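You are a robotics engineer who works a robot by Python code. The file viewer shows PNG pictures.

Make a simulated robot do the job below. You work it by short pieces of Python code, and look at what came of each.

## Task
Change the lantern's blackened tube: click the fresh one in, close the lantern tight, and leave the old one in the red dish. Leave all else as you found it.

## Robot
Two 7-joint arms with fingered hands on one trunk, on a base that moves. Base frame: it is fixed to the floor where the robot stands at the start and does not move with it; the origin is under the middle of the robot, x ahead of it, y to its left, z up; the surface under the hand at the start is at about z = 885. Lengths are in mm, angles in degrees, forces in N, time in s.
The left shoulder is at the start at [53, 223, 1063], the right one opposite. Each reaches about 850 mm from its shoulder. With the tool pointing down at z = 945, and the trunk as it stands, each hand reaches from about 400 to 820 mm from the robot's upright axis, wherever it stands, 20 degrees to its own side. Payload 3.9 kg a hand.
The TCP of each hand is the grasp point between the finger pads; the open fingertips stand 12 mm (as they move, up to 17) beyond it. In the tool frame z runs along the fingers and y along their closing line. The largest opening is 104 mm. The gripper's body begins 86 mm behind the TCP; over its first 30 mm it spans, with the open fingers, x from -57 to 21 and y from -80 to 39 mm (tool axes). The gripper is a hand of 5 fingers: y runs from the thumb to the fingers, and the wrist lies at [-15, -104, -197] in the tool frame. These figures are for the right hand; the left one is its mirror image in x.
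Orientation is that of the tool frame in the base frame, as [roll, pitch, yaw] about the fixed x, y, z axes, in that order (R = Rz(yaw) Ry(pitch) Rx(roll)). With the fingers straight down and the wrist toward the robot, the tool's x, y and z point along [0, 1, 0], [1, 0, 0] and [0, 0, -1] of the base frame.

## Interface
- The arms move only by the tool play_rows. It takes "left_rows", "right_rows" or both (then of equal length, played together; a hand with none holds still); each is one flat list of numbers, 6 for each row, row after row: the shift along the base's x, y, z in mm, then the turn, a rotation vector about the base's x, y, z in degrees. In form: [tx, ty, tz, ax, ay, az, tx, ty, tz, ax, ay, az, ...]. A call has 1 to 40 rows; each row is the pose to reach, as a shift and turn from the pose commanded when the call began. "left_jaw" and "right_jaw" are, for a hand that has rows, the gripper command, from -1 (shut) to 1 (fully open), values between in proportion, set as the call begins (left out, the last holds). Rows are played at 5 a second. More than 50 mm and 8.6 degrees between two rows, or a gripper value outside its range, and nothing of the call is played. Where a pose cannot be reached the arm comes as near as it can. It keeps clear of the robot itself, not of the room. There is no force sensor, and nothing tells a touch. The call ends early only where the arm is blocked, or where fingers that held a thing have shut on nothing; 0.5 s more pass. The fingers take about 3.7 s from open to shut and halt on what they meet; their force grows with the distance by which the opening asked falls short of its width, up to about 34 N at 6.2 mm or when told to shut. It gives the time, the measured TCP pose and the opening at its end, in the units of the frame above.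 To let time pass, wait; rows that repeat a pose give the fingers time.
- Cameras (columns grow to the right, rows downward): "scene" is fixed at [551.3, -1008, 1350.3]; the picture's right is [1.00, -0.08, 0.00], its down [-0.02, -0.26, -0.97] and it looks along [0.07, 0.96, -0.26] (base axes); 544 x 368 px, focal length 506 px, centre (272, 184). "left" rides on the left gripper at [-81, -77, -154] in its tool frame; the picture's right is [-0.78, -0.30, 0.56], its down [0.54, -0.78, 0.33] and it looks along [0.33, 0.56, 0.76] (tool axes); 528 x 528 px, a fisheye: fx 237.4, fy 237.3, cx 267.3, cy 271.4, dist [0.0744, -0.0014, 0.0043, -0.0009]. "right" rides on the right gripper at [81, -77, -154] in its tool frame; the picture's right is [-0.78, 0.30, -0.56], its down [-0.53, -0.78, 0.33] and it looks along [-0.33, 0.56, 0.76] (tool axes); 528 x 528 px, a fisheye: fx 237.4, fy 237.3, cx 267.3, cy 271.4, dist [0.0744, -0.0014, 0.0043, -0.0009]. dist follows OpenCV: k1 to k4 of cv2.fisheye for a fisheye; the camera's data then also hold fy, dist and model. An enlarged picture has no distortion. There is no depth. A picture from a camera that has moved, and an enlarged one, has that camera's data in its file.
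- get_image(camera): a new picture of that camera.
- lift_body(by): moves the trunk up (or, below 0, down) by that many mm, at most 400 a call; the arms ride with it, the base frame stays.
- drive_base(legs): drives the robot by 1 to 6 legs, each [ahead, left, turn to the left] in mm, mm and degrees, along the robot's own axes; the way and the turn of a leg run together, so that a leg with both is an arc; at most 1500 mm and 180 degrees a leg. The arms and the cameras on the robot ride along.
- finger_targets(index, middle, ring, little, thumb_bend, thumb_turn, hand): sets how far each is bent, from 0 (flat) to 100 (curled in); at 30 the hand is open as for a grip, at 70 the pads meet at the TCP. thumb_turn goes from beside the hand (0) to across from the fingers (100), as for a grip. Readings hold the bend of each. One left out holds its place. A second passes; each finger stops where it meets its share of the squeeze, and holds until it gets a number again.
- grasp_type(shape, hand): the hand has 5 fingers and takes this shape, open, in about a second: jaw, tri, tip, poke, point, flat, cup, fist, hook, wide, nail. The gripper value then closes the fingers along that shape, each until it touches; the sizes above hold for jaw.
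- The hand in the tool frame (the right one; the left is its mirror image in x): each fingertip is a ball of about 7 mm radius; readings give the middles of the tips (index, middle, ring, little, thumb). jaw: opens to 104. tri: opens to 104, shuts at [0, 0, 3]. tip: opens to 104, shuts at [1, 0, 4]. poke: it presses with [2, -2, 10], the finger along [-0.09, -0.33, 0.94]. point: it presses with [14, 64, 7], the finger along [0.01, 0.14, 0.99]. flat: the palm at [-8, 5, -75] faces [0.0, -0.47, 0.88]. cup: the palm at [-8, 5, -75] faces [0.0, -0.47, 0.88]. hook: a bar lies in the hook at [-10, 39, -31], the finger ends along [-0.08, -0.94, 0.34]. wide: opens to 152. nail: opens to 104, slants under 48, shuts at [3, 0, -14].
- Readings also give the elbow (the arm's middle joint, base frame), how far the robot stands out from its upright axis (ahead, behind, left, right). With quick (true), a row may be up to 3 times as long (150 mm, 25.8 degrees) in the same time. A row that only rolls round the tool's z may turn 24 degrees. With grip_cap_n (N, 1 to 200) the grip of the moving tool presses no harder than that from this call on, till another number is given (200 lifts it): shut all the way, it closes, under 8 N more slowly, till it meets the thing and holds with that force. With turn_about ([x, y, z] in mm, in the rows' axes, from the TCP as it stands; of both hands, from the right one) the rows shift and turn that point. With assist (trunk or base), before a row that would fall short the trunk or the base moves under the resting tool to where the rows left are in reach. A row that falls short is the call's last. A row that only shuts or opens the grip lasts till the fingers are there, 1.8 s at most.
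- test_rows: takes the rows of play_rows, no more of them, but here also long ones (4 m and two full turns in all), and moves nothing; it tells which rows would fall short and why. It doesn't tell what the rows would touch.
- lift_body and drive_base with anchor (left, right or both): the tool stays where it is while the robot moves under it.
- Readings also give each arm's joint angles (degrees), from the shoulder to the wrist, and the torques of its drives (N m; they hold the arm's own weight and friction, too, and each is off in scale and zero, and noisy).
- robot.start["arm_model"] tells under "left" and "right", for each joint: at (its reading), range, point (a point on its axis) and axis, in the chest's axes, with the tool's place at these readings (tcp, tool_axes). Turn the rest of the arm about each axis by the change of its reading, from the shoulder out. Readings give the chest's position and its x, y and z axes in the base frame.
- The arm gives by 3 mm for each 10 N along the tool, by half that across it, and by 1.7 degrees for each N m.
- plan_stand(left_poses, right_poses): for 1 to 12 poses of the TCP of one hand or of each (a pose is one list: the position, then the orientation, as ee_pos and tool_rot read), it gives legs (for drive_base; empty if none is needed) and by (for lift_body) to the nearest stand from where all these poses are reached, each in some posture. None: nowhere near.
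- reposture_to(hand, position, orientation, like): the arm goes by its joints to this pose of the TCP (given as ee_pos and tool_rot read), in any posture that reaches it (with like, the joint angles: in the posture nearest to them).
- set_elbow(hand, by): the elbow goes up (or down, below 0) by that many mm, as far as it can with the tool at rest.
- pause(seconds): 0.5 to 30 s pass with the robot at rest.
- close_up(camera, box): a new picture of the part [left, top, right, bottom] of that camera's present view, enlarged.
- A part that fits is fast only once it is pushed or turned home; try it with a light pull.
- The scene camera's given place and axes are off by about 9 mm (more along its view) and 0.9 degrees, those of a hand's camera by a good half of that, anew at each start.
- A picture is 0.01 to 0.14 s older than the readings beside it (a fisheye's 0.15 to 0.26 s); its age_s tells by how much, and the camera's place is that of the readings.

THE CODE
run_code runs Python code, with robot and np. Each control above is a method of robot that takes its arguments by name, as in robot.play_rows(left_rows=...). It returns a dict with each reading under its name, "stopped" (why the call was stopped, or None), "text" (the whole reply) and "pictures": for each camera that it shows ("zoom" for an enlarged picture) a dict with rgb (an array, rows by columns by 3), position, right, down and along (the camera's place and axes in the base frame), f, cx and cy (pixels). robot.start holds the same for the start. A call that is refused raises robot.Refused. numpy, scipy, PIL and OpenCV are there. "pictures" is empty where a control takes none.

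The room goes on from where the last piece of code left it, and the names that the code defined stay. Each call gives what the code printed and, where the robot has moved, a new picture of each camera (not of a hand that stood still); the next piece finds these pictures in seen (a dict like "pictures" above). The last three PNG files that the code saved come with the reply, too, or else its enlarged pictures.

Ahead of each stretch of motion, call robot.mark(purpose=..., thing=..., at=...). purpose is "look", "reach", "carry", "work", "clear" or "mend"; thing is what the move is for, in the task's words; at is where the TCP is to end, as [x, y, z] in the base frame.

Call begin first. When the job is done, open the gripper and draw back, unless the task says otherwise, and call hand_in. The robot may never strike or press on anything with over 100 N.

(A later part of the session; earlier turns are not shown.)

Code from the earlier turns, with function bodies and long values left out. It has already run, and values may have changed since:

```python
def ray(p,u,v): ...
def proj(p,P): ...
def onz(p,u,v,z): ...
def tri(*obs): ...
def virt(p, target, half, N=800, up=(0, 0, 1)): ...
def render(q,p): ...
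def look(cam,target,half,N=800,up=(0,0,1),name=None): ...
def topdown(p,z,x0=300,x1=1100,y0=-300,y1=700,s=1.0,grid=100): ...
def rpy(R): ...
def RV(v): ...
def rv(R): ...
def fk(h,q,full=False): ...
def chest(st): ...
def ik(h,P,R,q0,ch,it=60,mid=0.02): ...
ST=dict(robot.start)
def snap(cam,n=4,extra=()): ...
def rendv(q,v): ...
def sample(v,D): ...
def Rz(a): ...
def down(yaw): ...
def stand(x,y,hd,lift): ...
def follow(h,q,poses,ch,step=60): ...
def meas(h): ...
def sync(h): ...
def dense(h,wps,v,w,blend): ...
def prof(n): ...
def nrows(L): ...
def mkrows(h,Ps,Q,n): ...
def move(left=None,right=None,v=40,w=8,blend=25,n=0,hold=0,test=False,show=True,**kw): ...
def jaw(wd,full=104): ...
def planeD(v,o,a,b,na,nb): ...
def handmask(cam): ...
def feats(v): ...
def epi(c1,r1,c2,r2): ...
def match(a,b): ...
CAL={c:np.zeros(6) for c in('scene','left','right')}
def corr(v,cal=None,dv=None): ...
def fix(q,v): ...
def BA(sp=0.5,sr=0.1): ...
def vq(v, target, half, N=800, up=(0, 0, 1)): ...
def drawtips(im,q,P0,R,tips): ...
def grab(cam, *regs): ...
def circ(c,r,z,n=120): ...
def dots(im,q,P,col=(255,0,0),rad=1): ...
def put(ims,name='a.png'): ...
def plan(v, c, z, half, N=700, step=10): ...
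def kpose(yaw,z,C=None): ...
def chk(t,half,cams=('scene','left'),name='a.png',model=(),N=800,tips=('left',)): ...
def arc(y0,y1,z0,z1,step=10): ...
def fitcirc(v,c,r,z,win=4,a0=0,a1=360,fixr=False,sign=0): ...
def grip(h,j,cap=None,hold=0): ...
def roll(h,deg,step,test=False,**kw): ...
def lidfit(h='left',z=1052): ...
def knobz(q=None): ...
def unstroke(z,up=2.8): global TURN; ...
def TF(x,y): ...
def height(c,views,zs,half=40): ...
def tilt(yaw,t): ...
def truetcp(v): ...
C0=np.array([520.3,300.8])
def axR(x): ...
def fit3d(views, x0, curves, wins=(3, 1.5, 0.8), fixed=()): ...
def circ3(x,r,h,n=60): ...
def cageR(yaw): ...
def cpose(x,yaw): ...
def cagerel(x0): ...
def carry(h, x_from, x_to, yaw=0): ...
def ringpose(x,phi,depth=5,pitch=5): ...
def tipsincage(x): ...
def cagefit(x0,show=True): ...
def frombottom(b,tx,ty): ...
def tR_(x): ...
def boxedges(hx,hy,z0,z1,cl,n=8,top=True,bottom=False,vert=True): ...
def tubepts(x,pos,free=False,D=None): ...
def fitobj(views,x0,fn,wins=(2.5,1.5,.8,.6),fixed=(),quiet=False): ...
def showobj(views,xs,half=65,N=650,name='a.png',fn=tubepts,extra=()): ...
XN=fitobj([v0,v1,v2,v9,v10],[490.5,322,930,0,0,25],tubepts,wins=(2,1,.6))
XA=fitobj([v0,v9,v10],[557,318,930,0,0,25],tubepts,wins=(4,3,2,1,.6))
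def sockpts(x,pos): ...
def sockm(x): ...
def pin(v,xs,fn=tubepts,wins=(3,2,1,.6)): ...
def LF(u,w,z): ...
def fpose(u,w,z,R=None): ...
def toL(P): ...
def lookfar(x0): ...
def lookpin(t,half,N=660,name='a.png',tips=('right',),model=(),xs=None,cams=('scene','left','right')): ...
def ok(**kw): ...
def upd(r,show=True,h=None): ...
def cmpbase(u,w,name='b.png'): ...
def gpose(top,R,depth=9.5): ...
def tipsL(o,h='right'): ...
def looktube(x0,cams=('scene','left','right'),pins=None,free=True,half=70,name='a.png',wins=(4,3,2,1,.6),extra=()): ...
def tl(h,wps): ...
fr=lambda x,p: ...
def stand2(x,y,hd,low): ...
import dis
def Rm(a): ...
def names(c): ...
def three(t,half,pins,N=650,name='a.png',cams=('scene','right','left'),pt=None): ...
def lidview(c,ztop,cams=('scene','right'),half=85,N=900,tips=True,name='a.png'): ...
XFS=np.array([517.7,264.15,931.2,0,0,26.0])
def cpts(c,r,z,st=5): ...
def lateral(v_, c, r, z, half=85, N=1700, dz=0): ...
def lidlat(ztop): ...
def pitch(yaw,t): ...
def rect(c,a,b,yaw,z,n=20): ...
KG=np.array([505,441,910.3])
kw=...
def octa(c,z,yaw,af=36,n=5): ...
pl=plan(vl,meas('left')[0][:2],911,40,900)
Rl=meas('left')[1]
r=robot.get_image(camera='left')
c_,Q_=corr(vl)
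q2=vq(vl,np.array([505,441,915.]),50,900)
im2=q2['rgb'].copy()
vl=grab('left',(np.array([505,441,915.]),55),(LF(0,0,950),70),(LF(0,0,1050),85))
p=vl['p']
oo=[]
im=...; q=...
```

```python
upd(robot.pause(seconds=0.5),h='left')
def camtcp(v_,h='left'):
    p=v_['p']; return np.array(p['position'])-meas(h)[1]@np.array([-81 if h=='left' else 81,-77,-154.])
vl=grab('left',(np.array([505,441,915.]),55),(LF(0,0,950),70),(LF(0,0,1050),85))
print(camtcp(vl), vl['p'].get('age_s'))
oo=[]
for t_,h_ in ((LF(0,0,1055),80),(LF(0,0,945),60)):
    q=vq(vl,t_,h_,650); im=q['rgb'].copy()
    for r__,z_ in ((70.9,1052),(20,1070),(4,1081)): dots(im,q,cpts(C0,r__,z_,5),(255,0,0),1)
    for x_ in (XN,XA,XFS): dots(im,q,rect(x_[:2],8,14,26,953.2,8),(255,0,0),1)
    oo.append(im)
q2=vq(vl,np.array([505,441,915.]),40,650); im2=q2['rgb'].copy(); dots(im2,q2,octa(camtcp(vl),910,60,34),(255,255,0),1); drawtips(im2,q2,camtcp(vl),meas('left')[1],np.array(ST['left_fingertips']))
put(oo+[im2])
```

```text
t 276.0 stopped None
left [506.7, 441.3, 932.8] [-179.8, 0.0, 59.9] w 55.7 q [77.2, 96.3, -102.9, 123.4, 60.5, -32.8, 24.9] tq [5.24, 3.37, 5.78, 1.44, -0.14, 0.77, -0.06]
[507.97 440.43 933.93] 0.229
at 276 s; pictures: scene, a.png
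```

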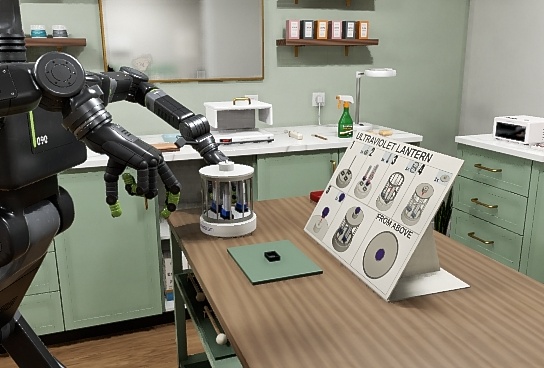

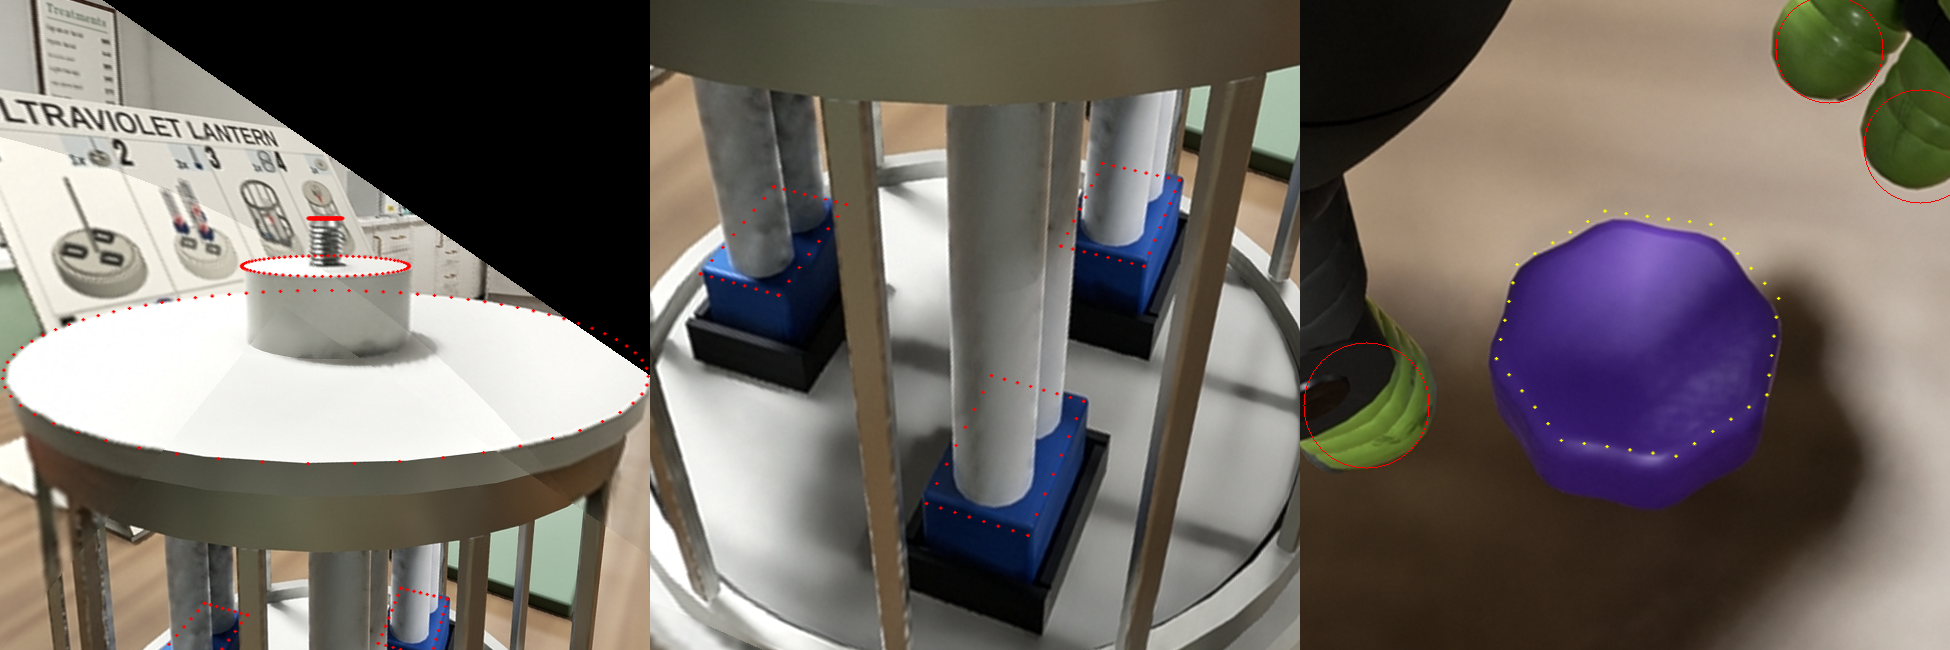

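```python
KG=np.array([504.6,441.0,909.5])
robot.mark(purpose='reach',thing='lantern knob',at=[float(a) for a in KG])
move(left=[(KG,down(60))],v=7)
grip('left',-1,cap=25,hold=5)
def knobview(name='a.png',ztop=None):
    vl=grab('left',(meas('left')[0]+[0,0,-8],48)); T_=camtcp(vl)
    q2=vq(vl,T_+[0,0,-8],40,800); im2=q2['rgb'].copy(); dots(im2,q2,octa(T_,T_[2]-0.5 if ztop is None else ztop,ST['left_tool_rot'][2],34),(255,255,0),1)
    put([im2],name); return vl,im2
vk0,imk0=knobview()
```

```text
!! left joints allow a turn about the tool's z of [0.0, -140.0]
rows 5 t 277.2 stopped None
left [509.  441.7 910.7] [-179.9, 0.0, 60.0] err [4.4 0.7 1.2] [0.05 0.09 0.  ] w 55.7 
  q [75.0, 94.1, -105.3, 121.2, 55.1, -29.1, 29.1] tq [4.88, 3.04, 5.48, 1.48, -0.26, 0.85, 0.0] 
  tips [[-9.1, 35.1, 3.5], [9.1, 36.1, 3.9], [24.8, -6.9, -56.9], [36.7, -8.0, -61.7], [-0.1, -37.0, 2.7]] [48.0, 48.0, 95.0, 96.0, 49.0, 100.0]
  !! left joints allow a turn about the tool's z of [0.0, -140.0]
rows 1 t 279.8 stopped None
left [509.  441.5 911.1] [-179.9, -0.1, 60.0] err [4.4 0.5 1.6] [0.14 0.04 0.  ] w 23.1 
  q [75.0, 94.2, -105.3, 121.2, 55.1, -29.1, 29.1] tq [5.38, 3.02, 5.75, 1.74, -0.17, 0.76, 0.0] 
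  tips [[-9.5, 20.9, 3.9], [8.2, 19.4, 4.4], [25.3, -6.2, -64.9], [36.9, -6.4, -70.4], [-0.7, -20.7, 2.6]] [59.0, 61.0, 100.0, 100.0, 60.0, 100.0]
at 280 s; pictures: scene, left, a.png
```

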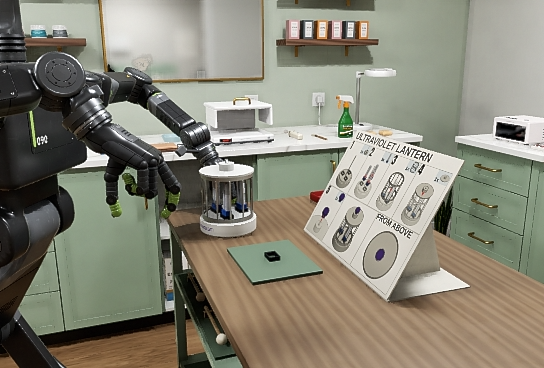

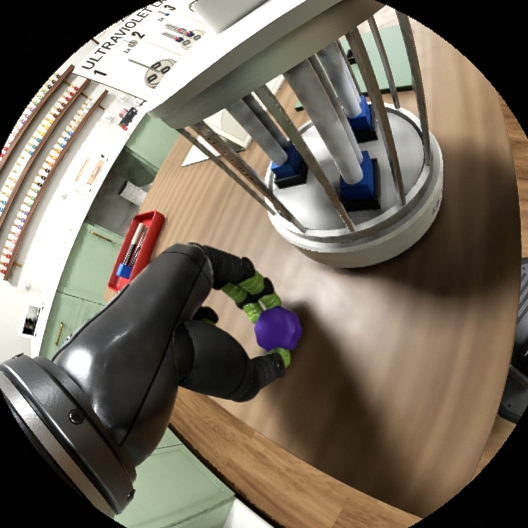

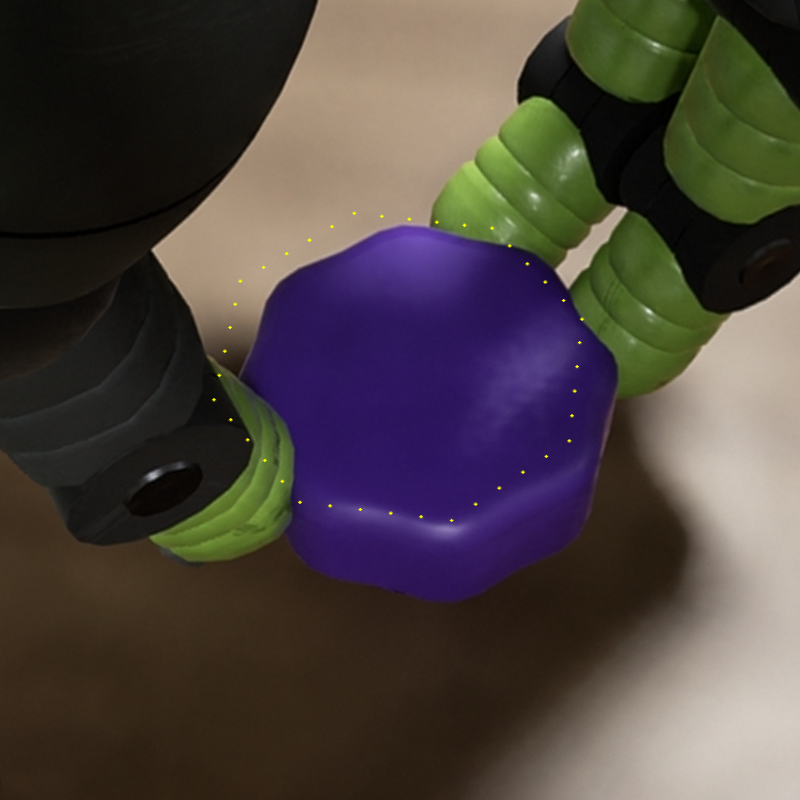

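```python
robot.mark(purpose='carry',thing='lantern knob',at=[520.3,300.8,1097.])
PK=np.array([518.,300.,1112.])
kw=dict(left=[(KG+[0,0,90],down(68)),(np.array([508,420,1120.]),down(125)),(PK+[0,10,14],down(176)),(PK,down(182))],v=30,w=8,blend=20)
ok(**kw); move(hold=1,**kw)
def knobpts(x):
    # x: bottom centre, tilt x, tilt y
    R_=RV([x[3],x[4],0]); P=np.vstack([cpts((0,0),11,0,15),cpts((0,0),17.5,12,10),cpts((0,0),17.5,23.5,10)])
    return P@R_.T+x[:3]
def kview(x=None,half=36,N=900,name='a.png',zc=1088):
    V=[grab(c_,(LF(0,0,zc),half*1.25),(LF(0,0,1052),85)) for c_ in ('scene','left')]
    oo=[];Q=[]
    for v_ in V:
        q=vq(v_,LF(0,0,zc),half,N); im=q['rgb'].copy(); Q.append(q)
        for r__,z_,st in ((20,1070,6),(3,1081,30)): dots(im,q,cpts(C0,r__,z_,st),(255,0,0),1)
        if x is not None: dots(im,q,knobpts(np.array(x,float)),(255,255,0),1)
        oo.append(im)
    put(oo,name); return V,Q
V_,Q_=kview(); print(camtcp(V_[1]),corr(V_[1])[0])
```

```text
19 rows: every row is in reach
left fingertips at the last pose, as now bent (base frame): [[530.0, 321.0, 1108.0], [512.0, 319.0, 1108.0], [496.0, 293.0, 1177.0], [484.0, 293.0, 1182.0], [521.0, 279.0, 1109.0]]
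  !! left joints allow a turn about the tool's z of [330.0, -20.0]
rows 19 t 284.8 stopped None
left [ 520.   299.8 1112.4] [179.9, -0.1, -178.3] err [ 2.  -0.2  0.4] [ 0.1  0.1 -0.3] w 22.4 
  q [123.7, 35.0, -122.4, 107.8, 105.6, -108.2, 167.7] tq [14.84, -1.9, 4.76, -1.96, -0.2, -0.74, 0.0] 
  tips [[-8.3, 21.9, 3.8], [10.4, 16.7, 4.5], [25.1, -5.0, -66.5], [36.9, -6.4, -70.4], [-0.7, -20.7, 2.6]] [59.0, 62.0, 100.0, 100.0, 60.0, 100.0]
[ 520.08  299.42 1111.98] [ 603.8   239.07 1265.54]
at 285 s; pictures: scene, left, a.png
```

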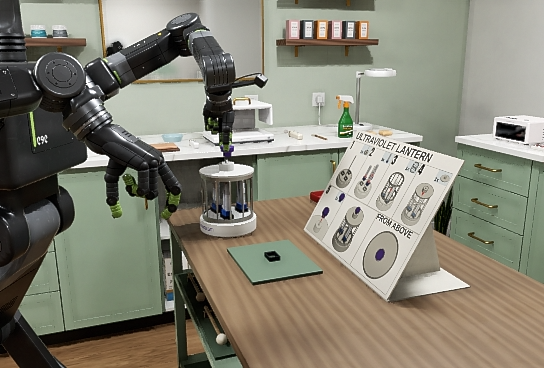

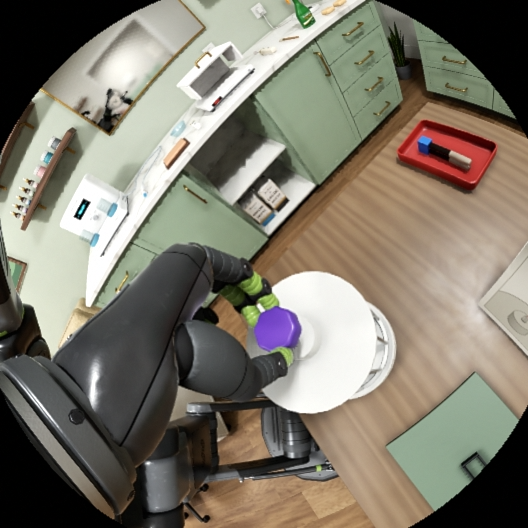

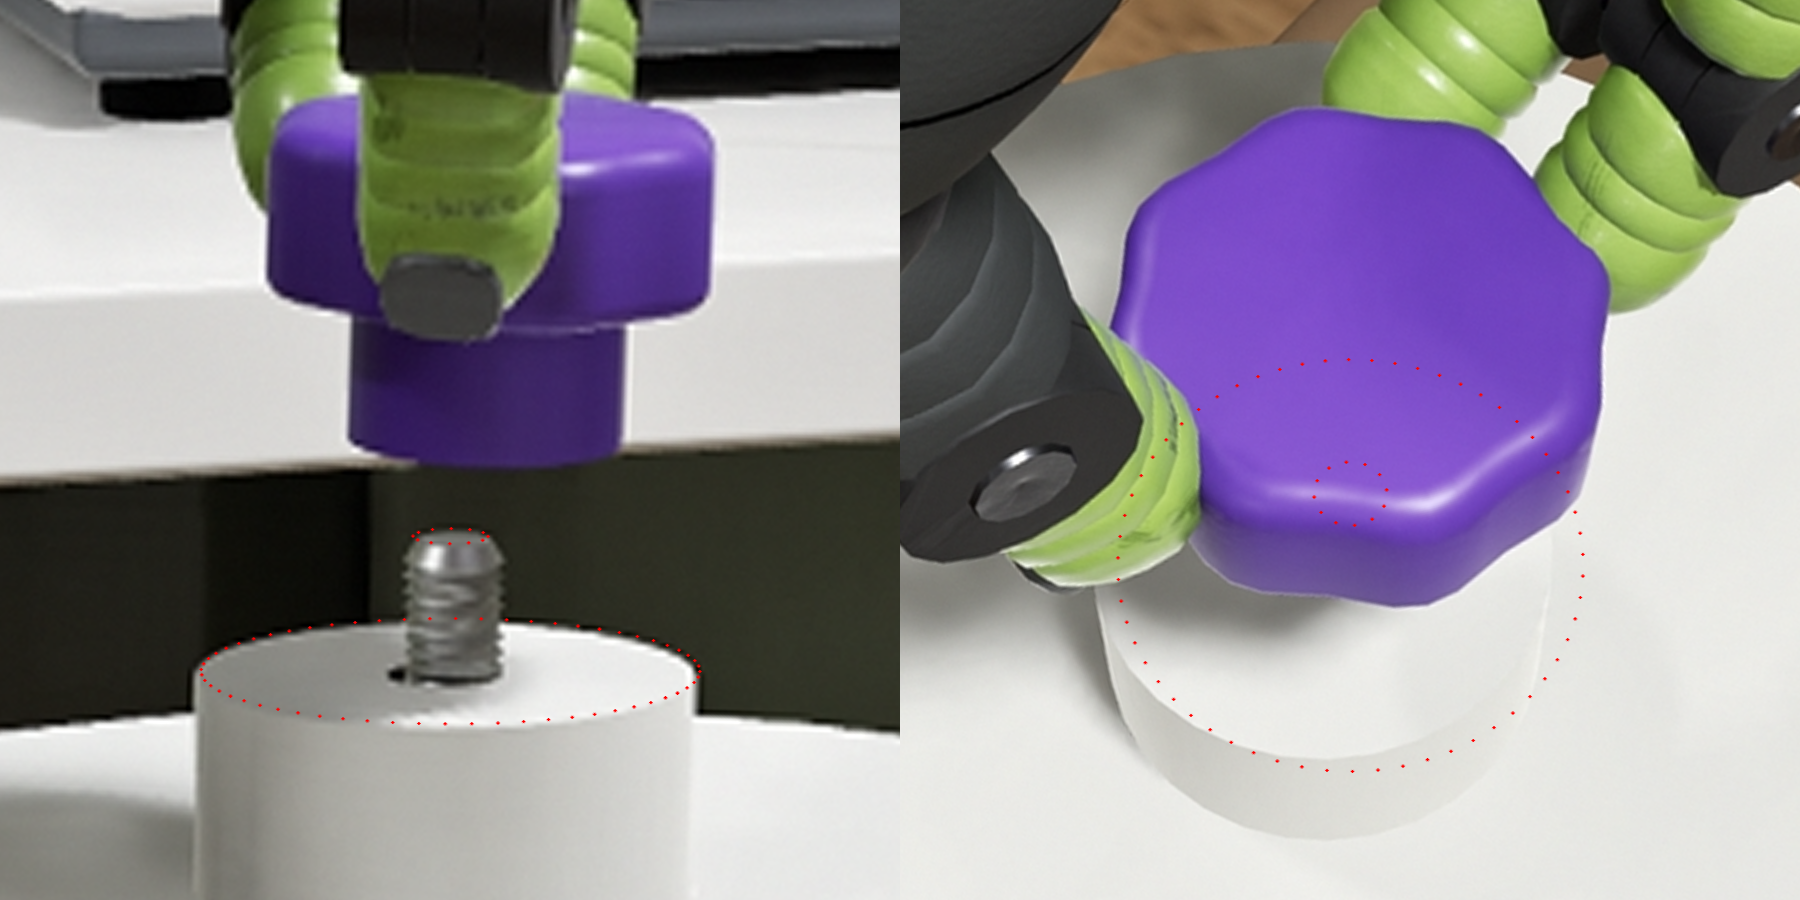

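```python
PK2=np.array([515.3,298.7,1106.2])
move(left=[(PK2,down(182))],v=2.5,hold=1)
V_,Q_=kview(); print(camtcp(V_[1]))
```

```text
!! left joints allow a turn about the tool's z of [330.0, -20.0]
rows 4 t 286.0 stopped None
left [ 517.8  298.  1105.9] [179.9, -0.1, -178.2] err [ 2.5 -0.7 -0.3] [ 0.1  0.1 -0.2] w 22.4 
  q [125.9, 33.4, -126.2, 108.3, 107.1, -105.0, 167.6] tq [13.83, -2.69, 4.75, -1.81, -0.19, -0.71, 0.04] 
  tips [[-8.3, 21.9, 3.8], [10.4, 16.7, 4.5], [25.1, -5.0, -66.5], [36.9, -6.4, -70.4], [1.1, -20.7, 3.2]] [60.0, 62.0, 100.0, 100.0, 62.0, 100.0]
[ 518.54  298.38 1104.98]
at 286 s; pictures: scene, left, a.png
```

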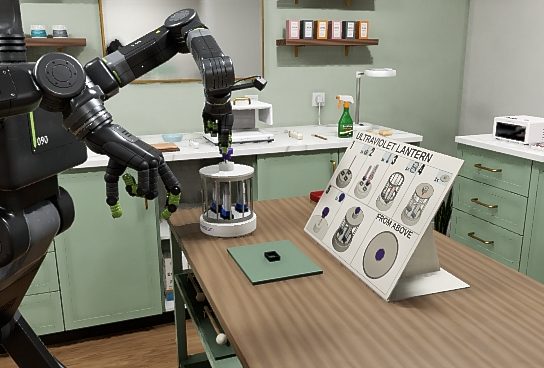

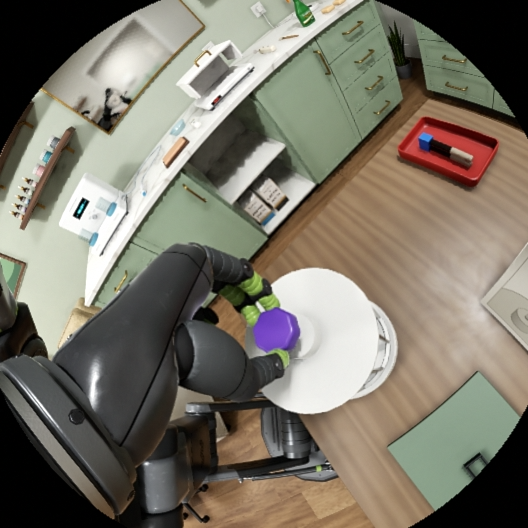

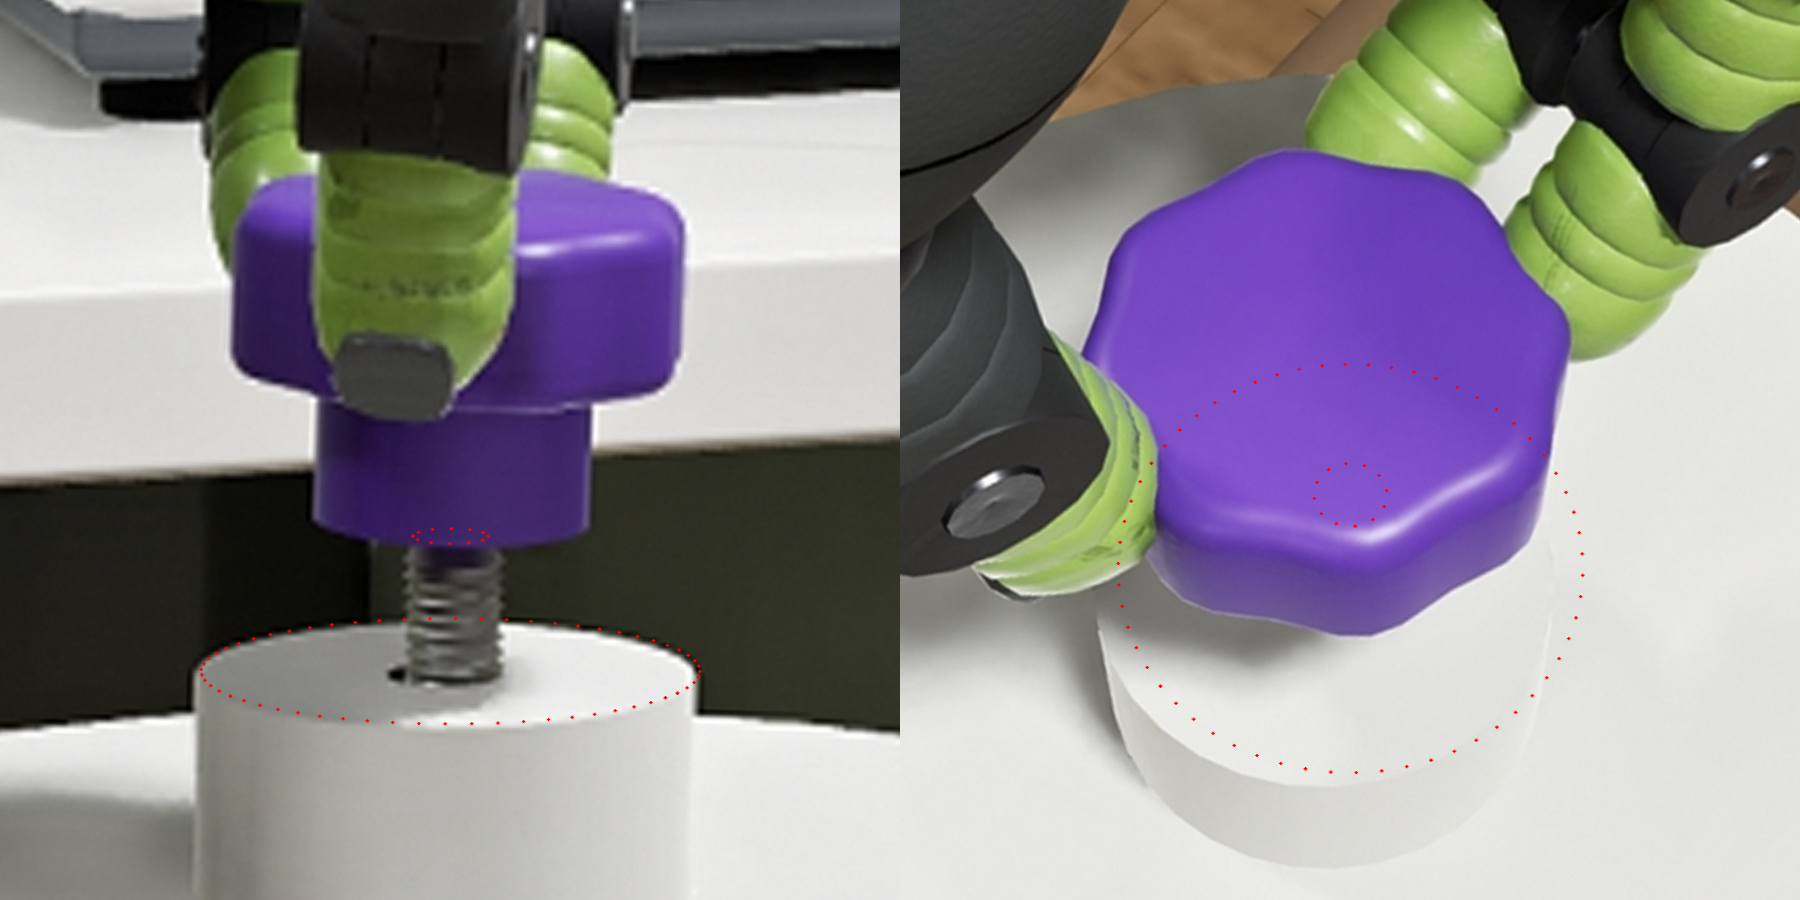

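```python
PK3=np.array([515.1,299.0,1098.6])
move(left=[(PK3,down(182))],v=2.2,hold=1)
V_,Q_=kview(); print(camtcp(V_[1])); print(knobz())
```

```text
!! left joints allow a turn about the tool's z of [330.0, -20.0]
rows 5 t 287.4 stopped None
left [ 517.1  298.9 1096.8] [179.8, -0.1, -178.3] err [ 2.  -0.1 -1.8] [ 0.2   0.11 -0.3 ] w 22.5 
  q [125.1, 33.4, -126.5, 108.8, 106.5, -104.2, 168.3] tq [14.43, -2.03, 5.0, -1.96, 0.04, -0.87, -0.09] 
  tips [[-8.3, 21.9, 3.8], [10.4, 16.7, 4.5], [25.1, -5.0, -66.5], [36.9, -6.4, -70.4], [1.1, -20.7, 3.2]] [60.0, 62.0, 100.0, 100.0, 62.0, 100.0]
[ 517.17  299.49 1098.21]
stem bottom px 422 rise 5.05 centre px 413.0
5.051020408163265
at 287 s; pictures: scene, left, a.png
```

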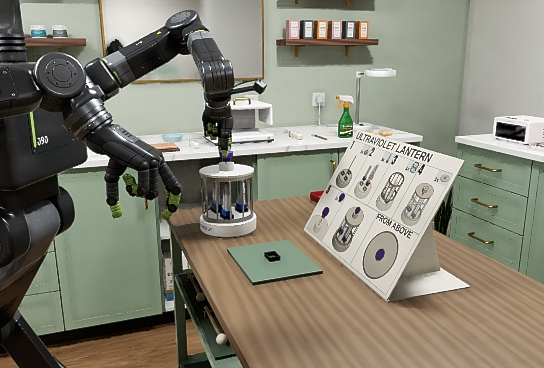

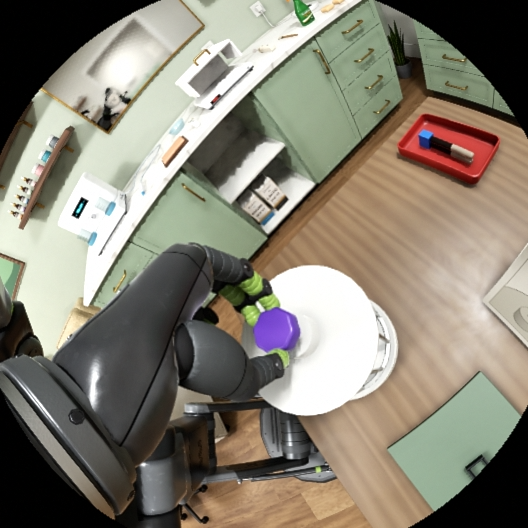

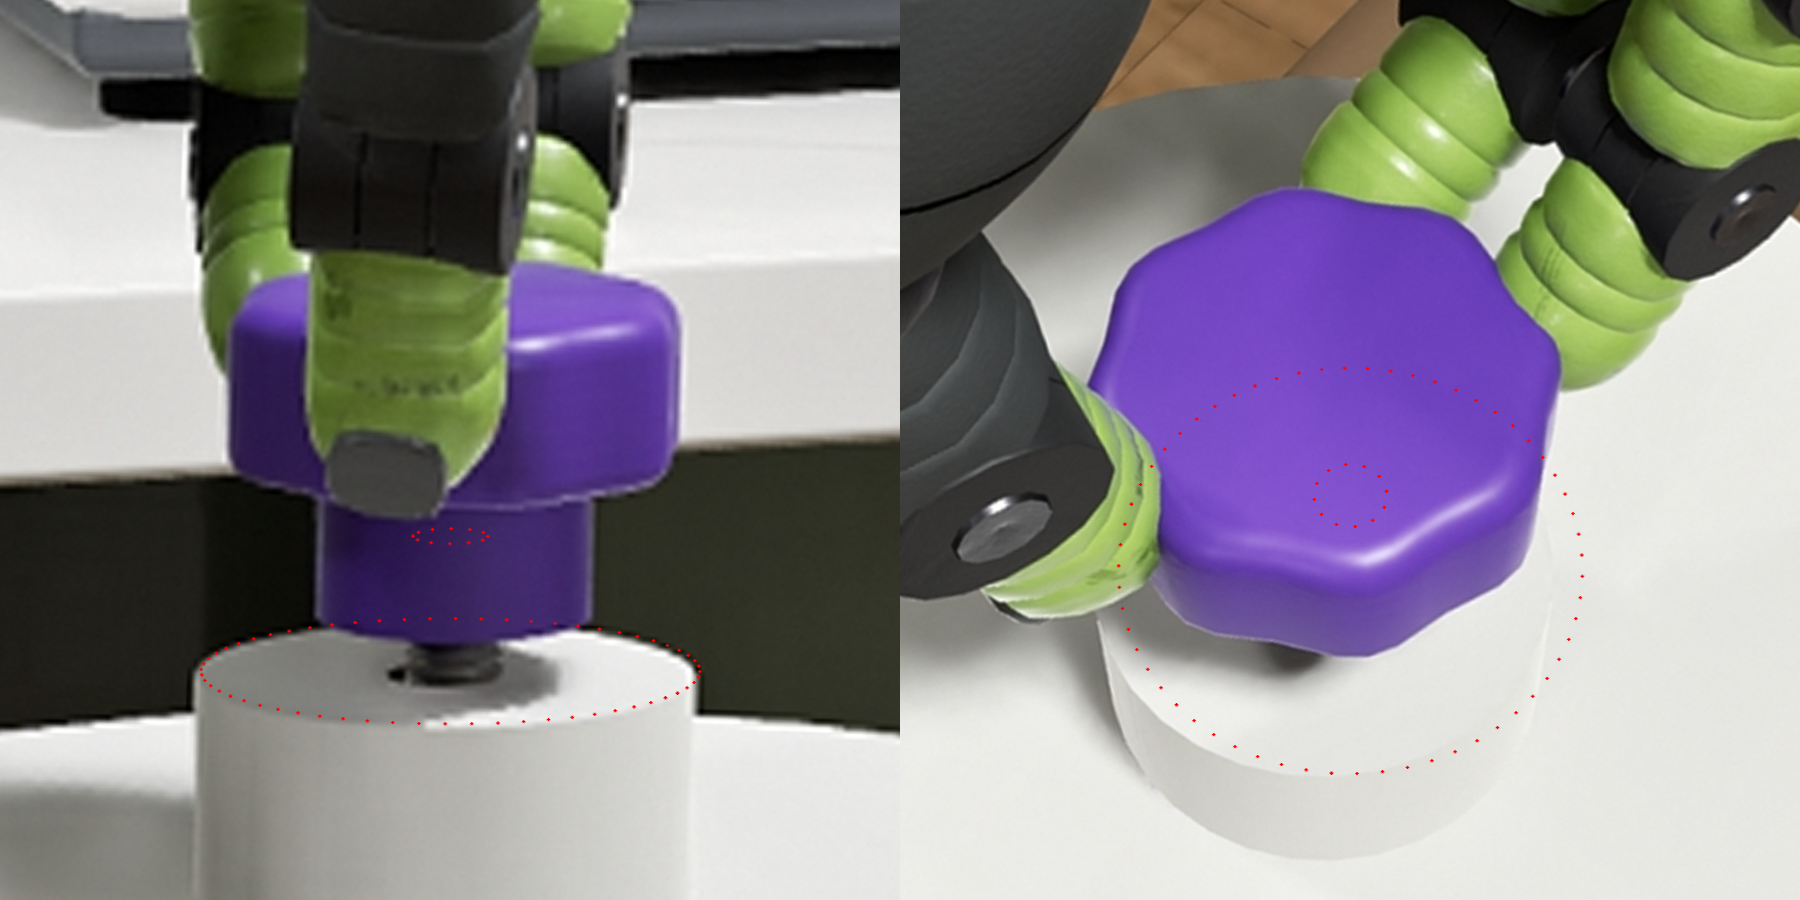

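```python
AX=np.array([518.2,299.4]); KOFF=np.array([-3.1,0.3,0])
robot.mark(purpose='work',thing='lantern knob',at=[520.3,300.8,1092.])
wps=[]
for k in range(1,16):
    y=182-15*k; wps.append((np.r_[AX,1098.6-0.6*min(1,k/2)-0.78*k/15]-down(y)@KOFF,down(y)))
kw=dict(left=wps,w=8.3,blend=0.2)
ok(**kw); move(**kw)
V_,Q_=kview(); print(camtcp(V_[1])); print(knobz())
```

```text
29 rows: every row is in reach
left fingertips at the last pose, as now bent (base frame): [[503.0, 287.0, 1093.0], [519.0, 278.0, 1093.0], [545.0, 284.0, 1163.0], [554.0, 277.0, 1167.0], [538.0, 312.0, 1094.0]]
  !! left joints allow a turn about the tool's z of [110.0, -230.0]
rows 29 t 293.7 stopped None
left [ 522.3  297.  1097.7] [180.0, 0.0, -43.2] err [ 1.63 -0.51  0.48] [-0.   0.  -0.2] w 23.0 
  q [110.4, 57.6, -110.2, 93.3, 137.6, -84.1, -88.1] tq [14.18, -2.89, 6.68, -1.81, 0.36, -0.19, -0.07] 
  tips [[-7.3, 21.0, 3.8], [9.9, 18.0, 4.3], [25.1, -5.0, -66.5], [36.9, -6.4, -70.4], [-0.6, -21.1, 2.8]] [59.0, 62.0, 100.0, 100.0, 60.0, 100.0]
[ 523.94  297.62 1097.1 ]
stem bottom px 427 rise 4.48 centre px 438.0
4.4770408163265305
at 294 s; pictures: scene, left, a.png
```

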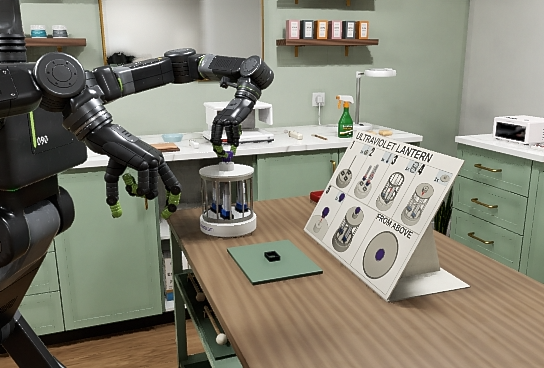

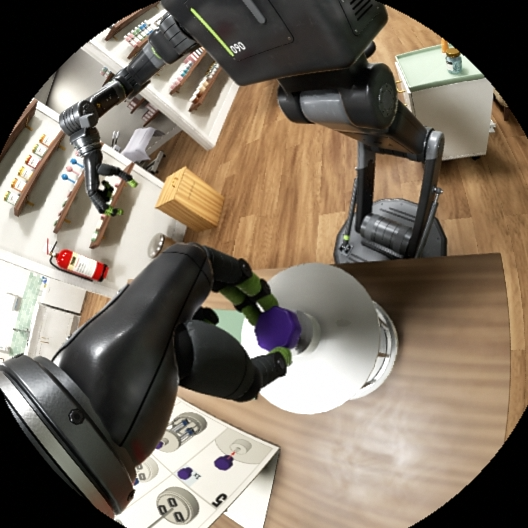

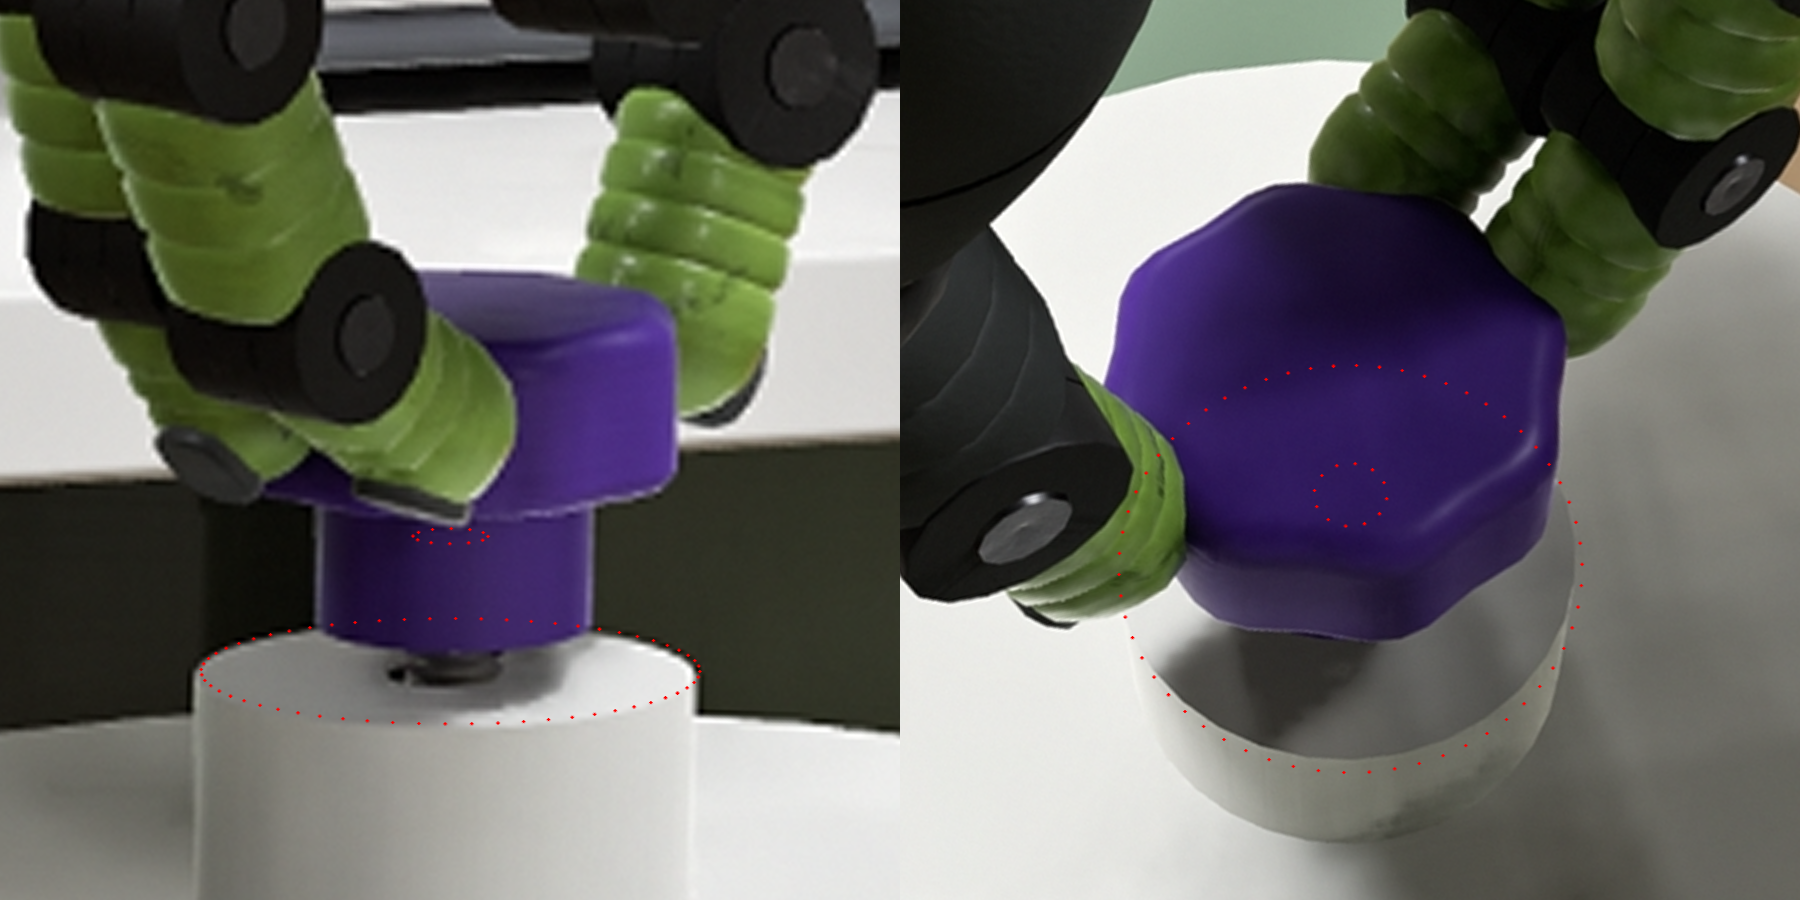

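```python
def brief(f):
    print(' '.join((str(i.argrepr) if i.argrepr else i.opname) for i in dis.get_instructions(f)))
brief(roll); print(); brief(unstroke); print(); brief(knobz)
```

```text
RESUME nrows + NULL abs + NULL deg CALL step / CALL n BUILD_LIST rows prof + NULL n CALL GET_ITER to L2 s, rows 0 0 0 0 0 round + NULL float + NULL deg, s * CALL 3 CALL BUILD_LIST += rows to L1 END_FOR POP_TOP test TO_BOOL to L3 print + NULL robot test_rows PUSH_NULL () BUILD_MAP h '_rows' + rows BUILD_MAP DICT_MERGE CALL_FUNCTION_EX 'text' BINARY_SUBSCR CALL POP_TOP None robot play_rows PUSH_NULL () BUILD_MAP h '_rows' + rows BUILD_MAP DICT_MERGE kw DICT_MERGE CALL_FUNCTION_EX r upd + NULL r False CALL POP_TOP Rz + NULL deg CALL CMD h BINARY_SUBSCR 1 BINARY_SUBSCR @ CMD h BINARY_SUBSCR 1 STORE_SUBSCR meas + NULL h CALL UNPACK_SEQUENCE P, R r 'text' BINARY_SUBSCR split + NULL|self '\n' CALL GET_ITER l SWAP BUILD_LIST SWAP GET_ITER to L6 l, l split + NULL|self ':' CALL 0 BINARY_SUBSCR ST CONTAINS_OP to L5 to L4 l LIST_APPEND to L4 END_FOR POP_TOP extra l print + NULL 'roll' deg 't' ST 'time' BINARY_SUBSCR r 'stopped' BINARY_SUBSCR extra, P ST h '_tool_rot' + BINARY_SUBSCR 'err' P CMD h BINARY_SUBSCR 0 BINARY_SUBSCR - rv + NULL R CMD h BINARY_SUBSCR 1 BINARY_SUBSCR T @ CALL 'w' ST h '_width' + BINARY_SUBSCR '\n  q' ST h '_joint angles' + BINARY_SUBSCR 'tq' ST h '_joint torques' + BINARY_SUBSCR CALL POP_TOP r 'stopped' BINARY_SUBSCR TO_BOOL to L7 RuntimeError + NULL r 'stopped' BINARY_SUBSCR CALL RAISE_VARARGS None SWAP POP_TOP SWAP l RERAISE

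RESUME move + NULL kpose + NULL 182 z CK CALL BUILD_LIST jaw + NULL 56 CALL 4 False ('left', 'left_jaw', 'hold', 'show') CALL_KW POP_TOP roll + NULL 'left' -225 22 CALL POP_TOP move + NULL (None, None) BUILD_LIST -1 25 False ('left', 'left_jaw', 'grip_cap_n', 'show') CALL_KW POP_TOP move + NULL kpose + NULL -35 z, up + CK CALL BUILD_LIST 8.5 False ('left', 'w', 'show') CALL_KW POP_TOP roll + NULL 'left' 217 16 CALL POP_TOP TURN 225 += TURN chk + NULL BUILD_LIST (520, 301, 1075) LIST_EXTEND 45 circ + NULL C0 18 1095 24 CALL circ + NULL C0 11 1070 24 CALL BUILD_LIST () ('model', 'tips') CALL_KW o print + NULL TURN 'expected' TURN 360 / 1.25 * CALL POP_TOP knobz + NULL o 'scene' BINARY_SUBSCR CALL RETURN_VALUE

RESUME q to L1 vq + NULL grab + NULL 'scene' BUILD_LIST (520, 301, 1075) LIST_EXTEND 45 BUILD_TUPLE CALL BUILD_LIST (520, 301, 1075) LIST_EXTEND 45 800 CALL q q 'rgb' BINARY_SUBSCR astype + NULL|self float CALL im, im (Ellipsis, 2) BINARY_SUBSCR im (Ellipsis, 1) BINARY_SUBSCR - 45 > im (Ellipsis, 1) BINARY_SUBSCR 70 < & im (Ellipsis, 0) BINARY_SUBSCR im (Ellipsis, 1) BINARY_SUBSCR > & pur pur None None BUILD_SLICE 385 430 BUILD_SLICE BUILD_TUPLE BINARY_SUBSCR mean + NULL|self 1 CALL 0.5 > col np where + NULL|self col CALL 0 BINARY_SUBSCR max + NULL|self CALL vb pur, vb 55 - vb 35 - BINARY_SLICE mean + NULL|self 0 CALL 0.5 > row np where + NULL|self row CALL 0 BINARY_SUBSCR us print + NULL 'stem bottom px' vb 'rise' round + NULL 466 vb - 90 * 800 / 0.98 / 2 CALL 'centre px' us mean + NULL|self CALL CALL POP_TOP 466 vb - 90 * 800 / 0.98 / RETURN_VALUE
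at 294 s; pictures: none, as the robot has not moved
```

```python
TURNS=225
def stroke(rise,deg=225,step=16,cap=25,back=225):
    global TURNS
    move(left=[(np.r_[AX,1070+rise+22.3],None)],left_jaw=jaw(54),hold=3,show=False)
    assert ST['left_width']>44, ST['left_width']
    roll('left',back,22)
    move(left=[(None,None)],left_jaw=-1,grip_cap_n=cap,show=False)
    print('closed',ST['left_width'],ST['left_fingertips'],ST['left_joint torques'])
    assert 19<ST['left_width']<30
    if deg:
        roll('left',-deg,step); TURNS+=deg
        print(ST['left_fingertips'])
stroke(4.4)
V_,Q_=kview(); print(camtcp(V_[1])); print(knobz())
```

```text
!! left joints allow a turn about the tool's z of [110.0, -230.0]
rows 1 t 295.2 stopped None
  !! left joints allow a turn about the tool's z of [330.0, -20.0]
roll 225 t 298.3 None [] [ 520.7  298.6 1096.3] [180.0, -0.3, -177.9] err [ 2.5 -0.8 -0.4] [-0.01  0.3   0.1 ] w 54.3 
  q [122.6, 34.4, -124.0, 107.9, 105.0, -106.0, 168.6] tq [14.94, -1.5, 4.85, -1.73, -0.24, -0.8, -0.01]
  !! left joints allow a turn about the tool's z of [330.0, -20.0]
rows 1 t 300.2 stopped None
closed 25.1 [[-9.0, 19.7, 4.0], [8.7, 20.0, 4.4], [24.7, -7.2, -61.3], [36.0, -7.9, -66.7], [0.2, -22.6, 2.8]] [14.73, -2.31, 4.97, -1.94, 0.04, -0.47, -0.06]
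  !! left joints allow a turn about the tool's z of [110.0, -230.0]
roll -225 t 303.9 None [] [ 519.9  298.9 1094.8] [-180.0, -0.4, -43.3] err [ 1.7 -0.5 -1.9] [-0.27 -0.29 -0.3 ] w 22.1 
  q [111.0, 58.4, -110.9, 94.5, 137.4, -83.5, -88.3] tq [13.35, -3.22, 6.5, -1.8, 0.09, 0.18, -0.18]
[[-9.0, 19.7, 4.0], [8.3, 20.8, 4.4], [25.3, -4.4, -66.0], [37.4, -6.5, -70.8], [-0.3, -20.7, 2.6]]
[ 519.42  298.57 1096.87]
stem bottom px 435 rise 3.56 centre px 425.96598639455783
3.558673469387755
at 304 s; pictures: scene, left, a.png
```

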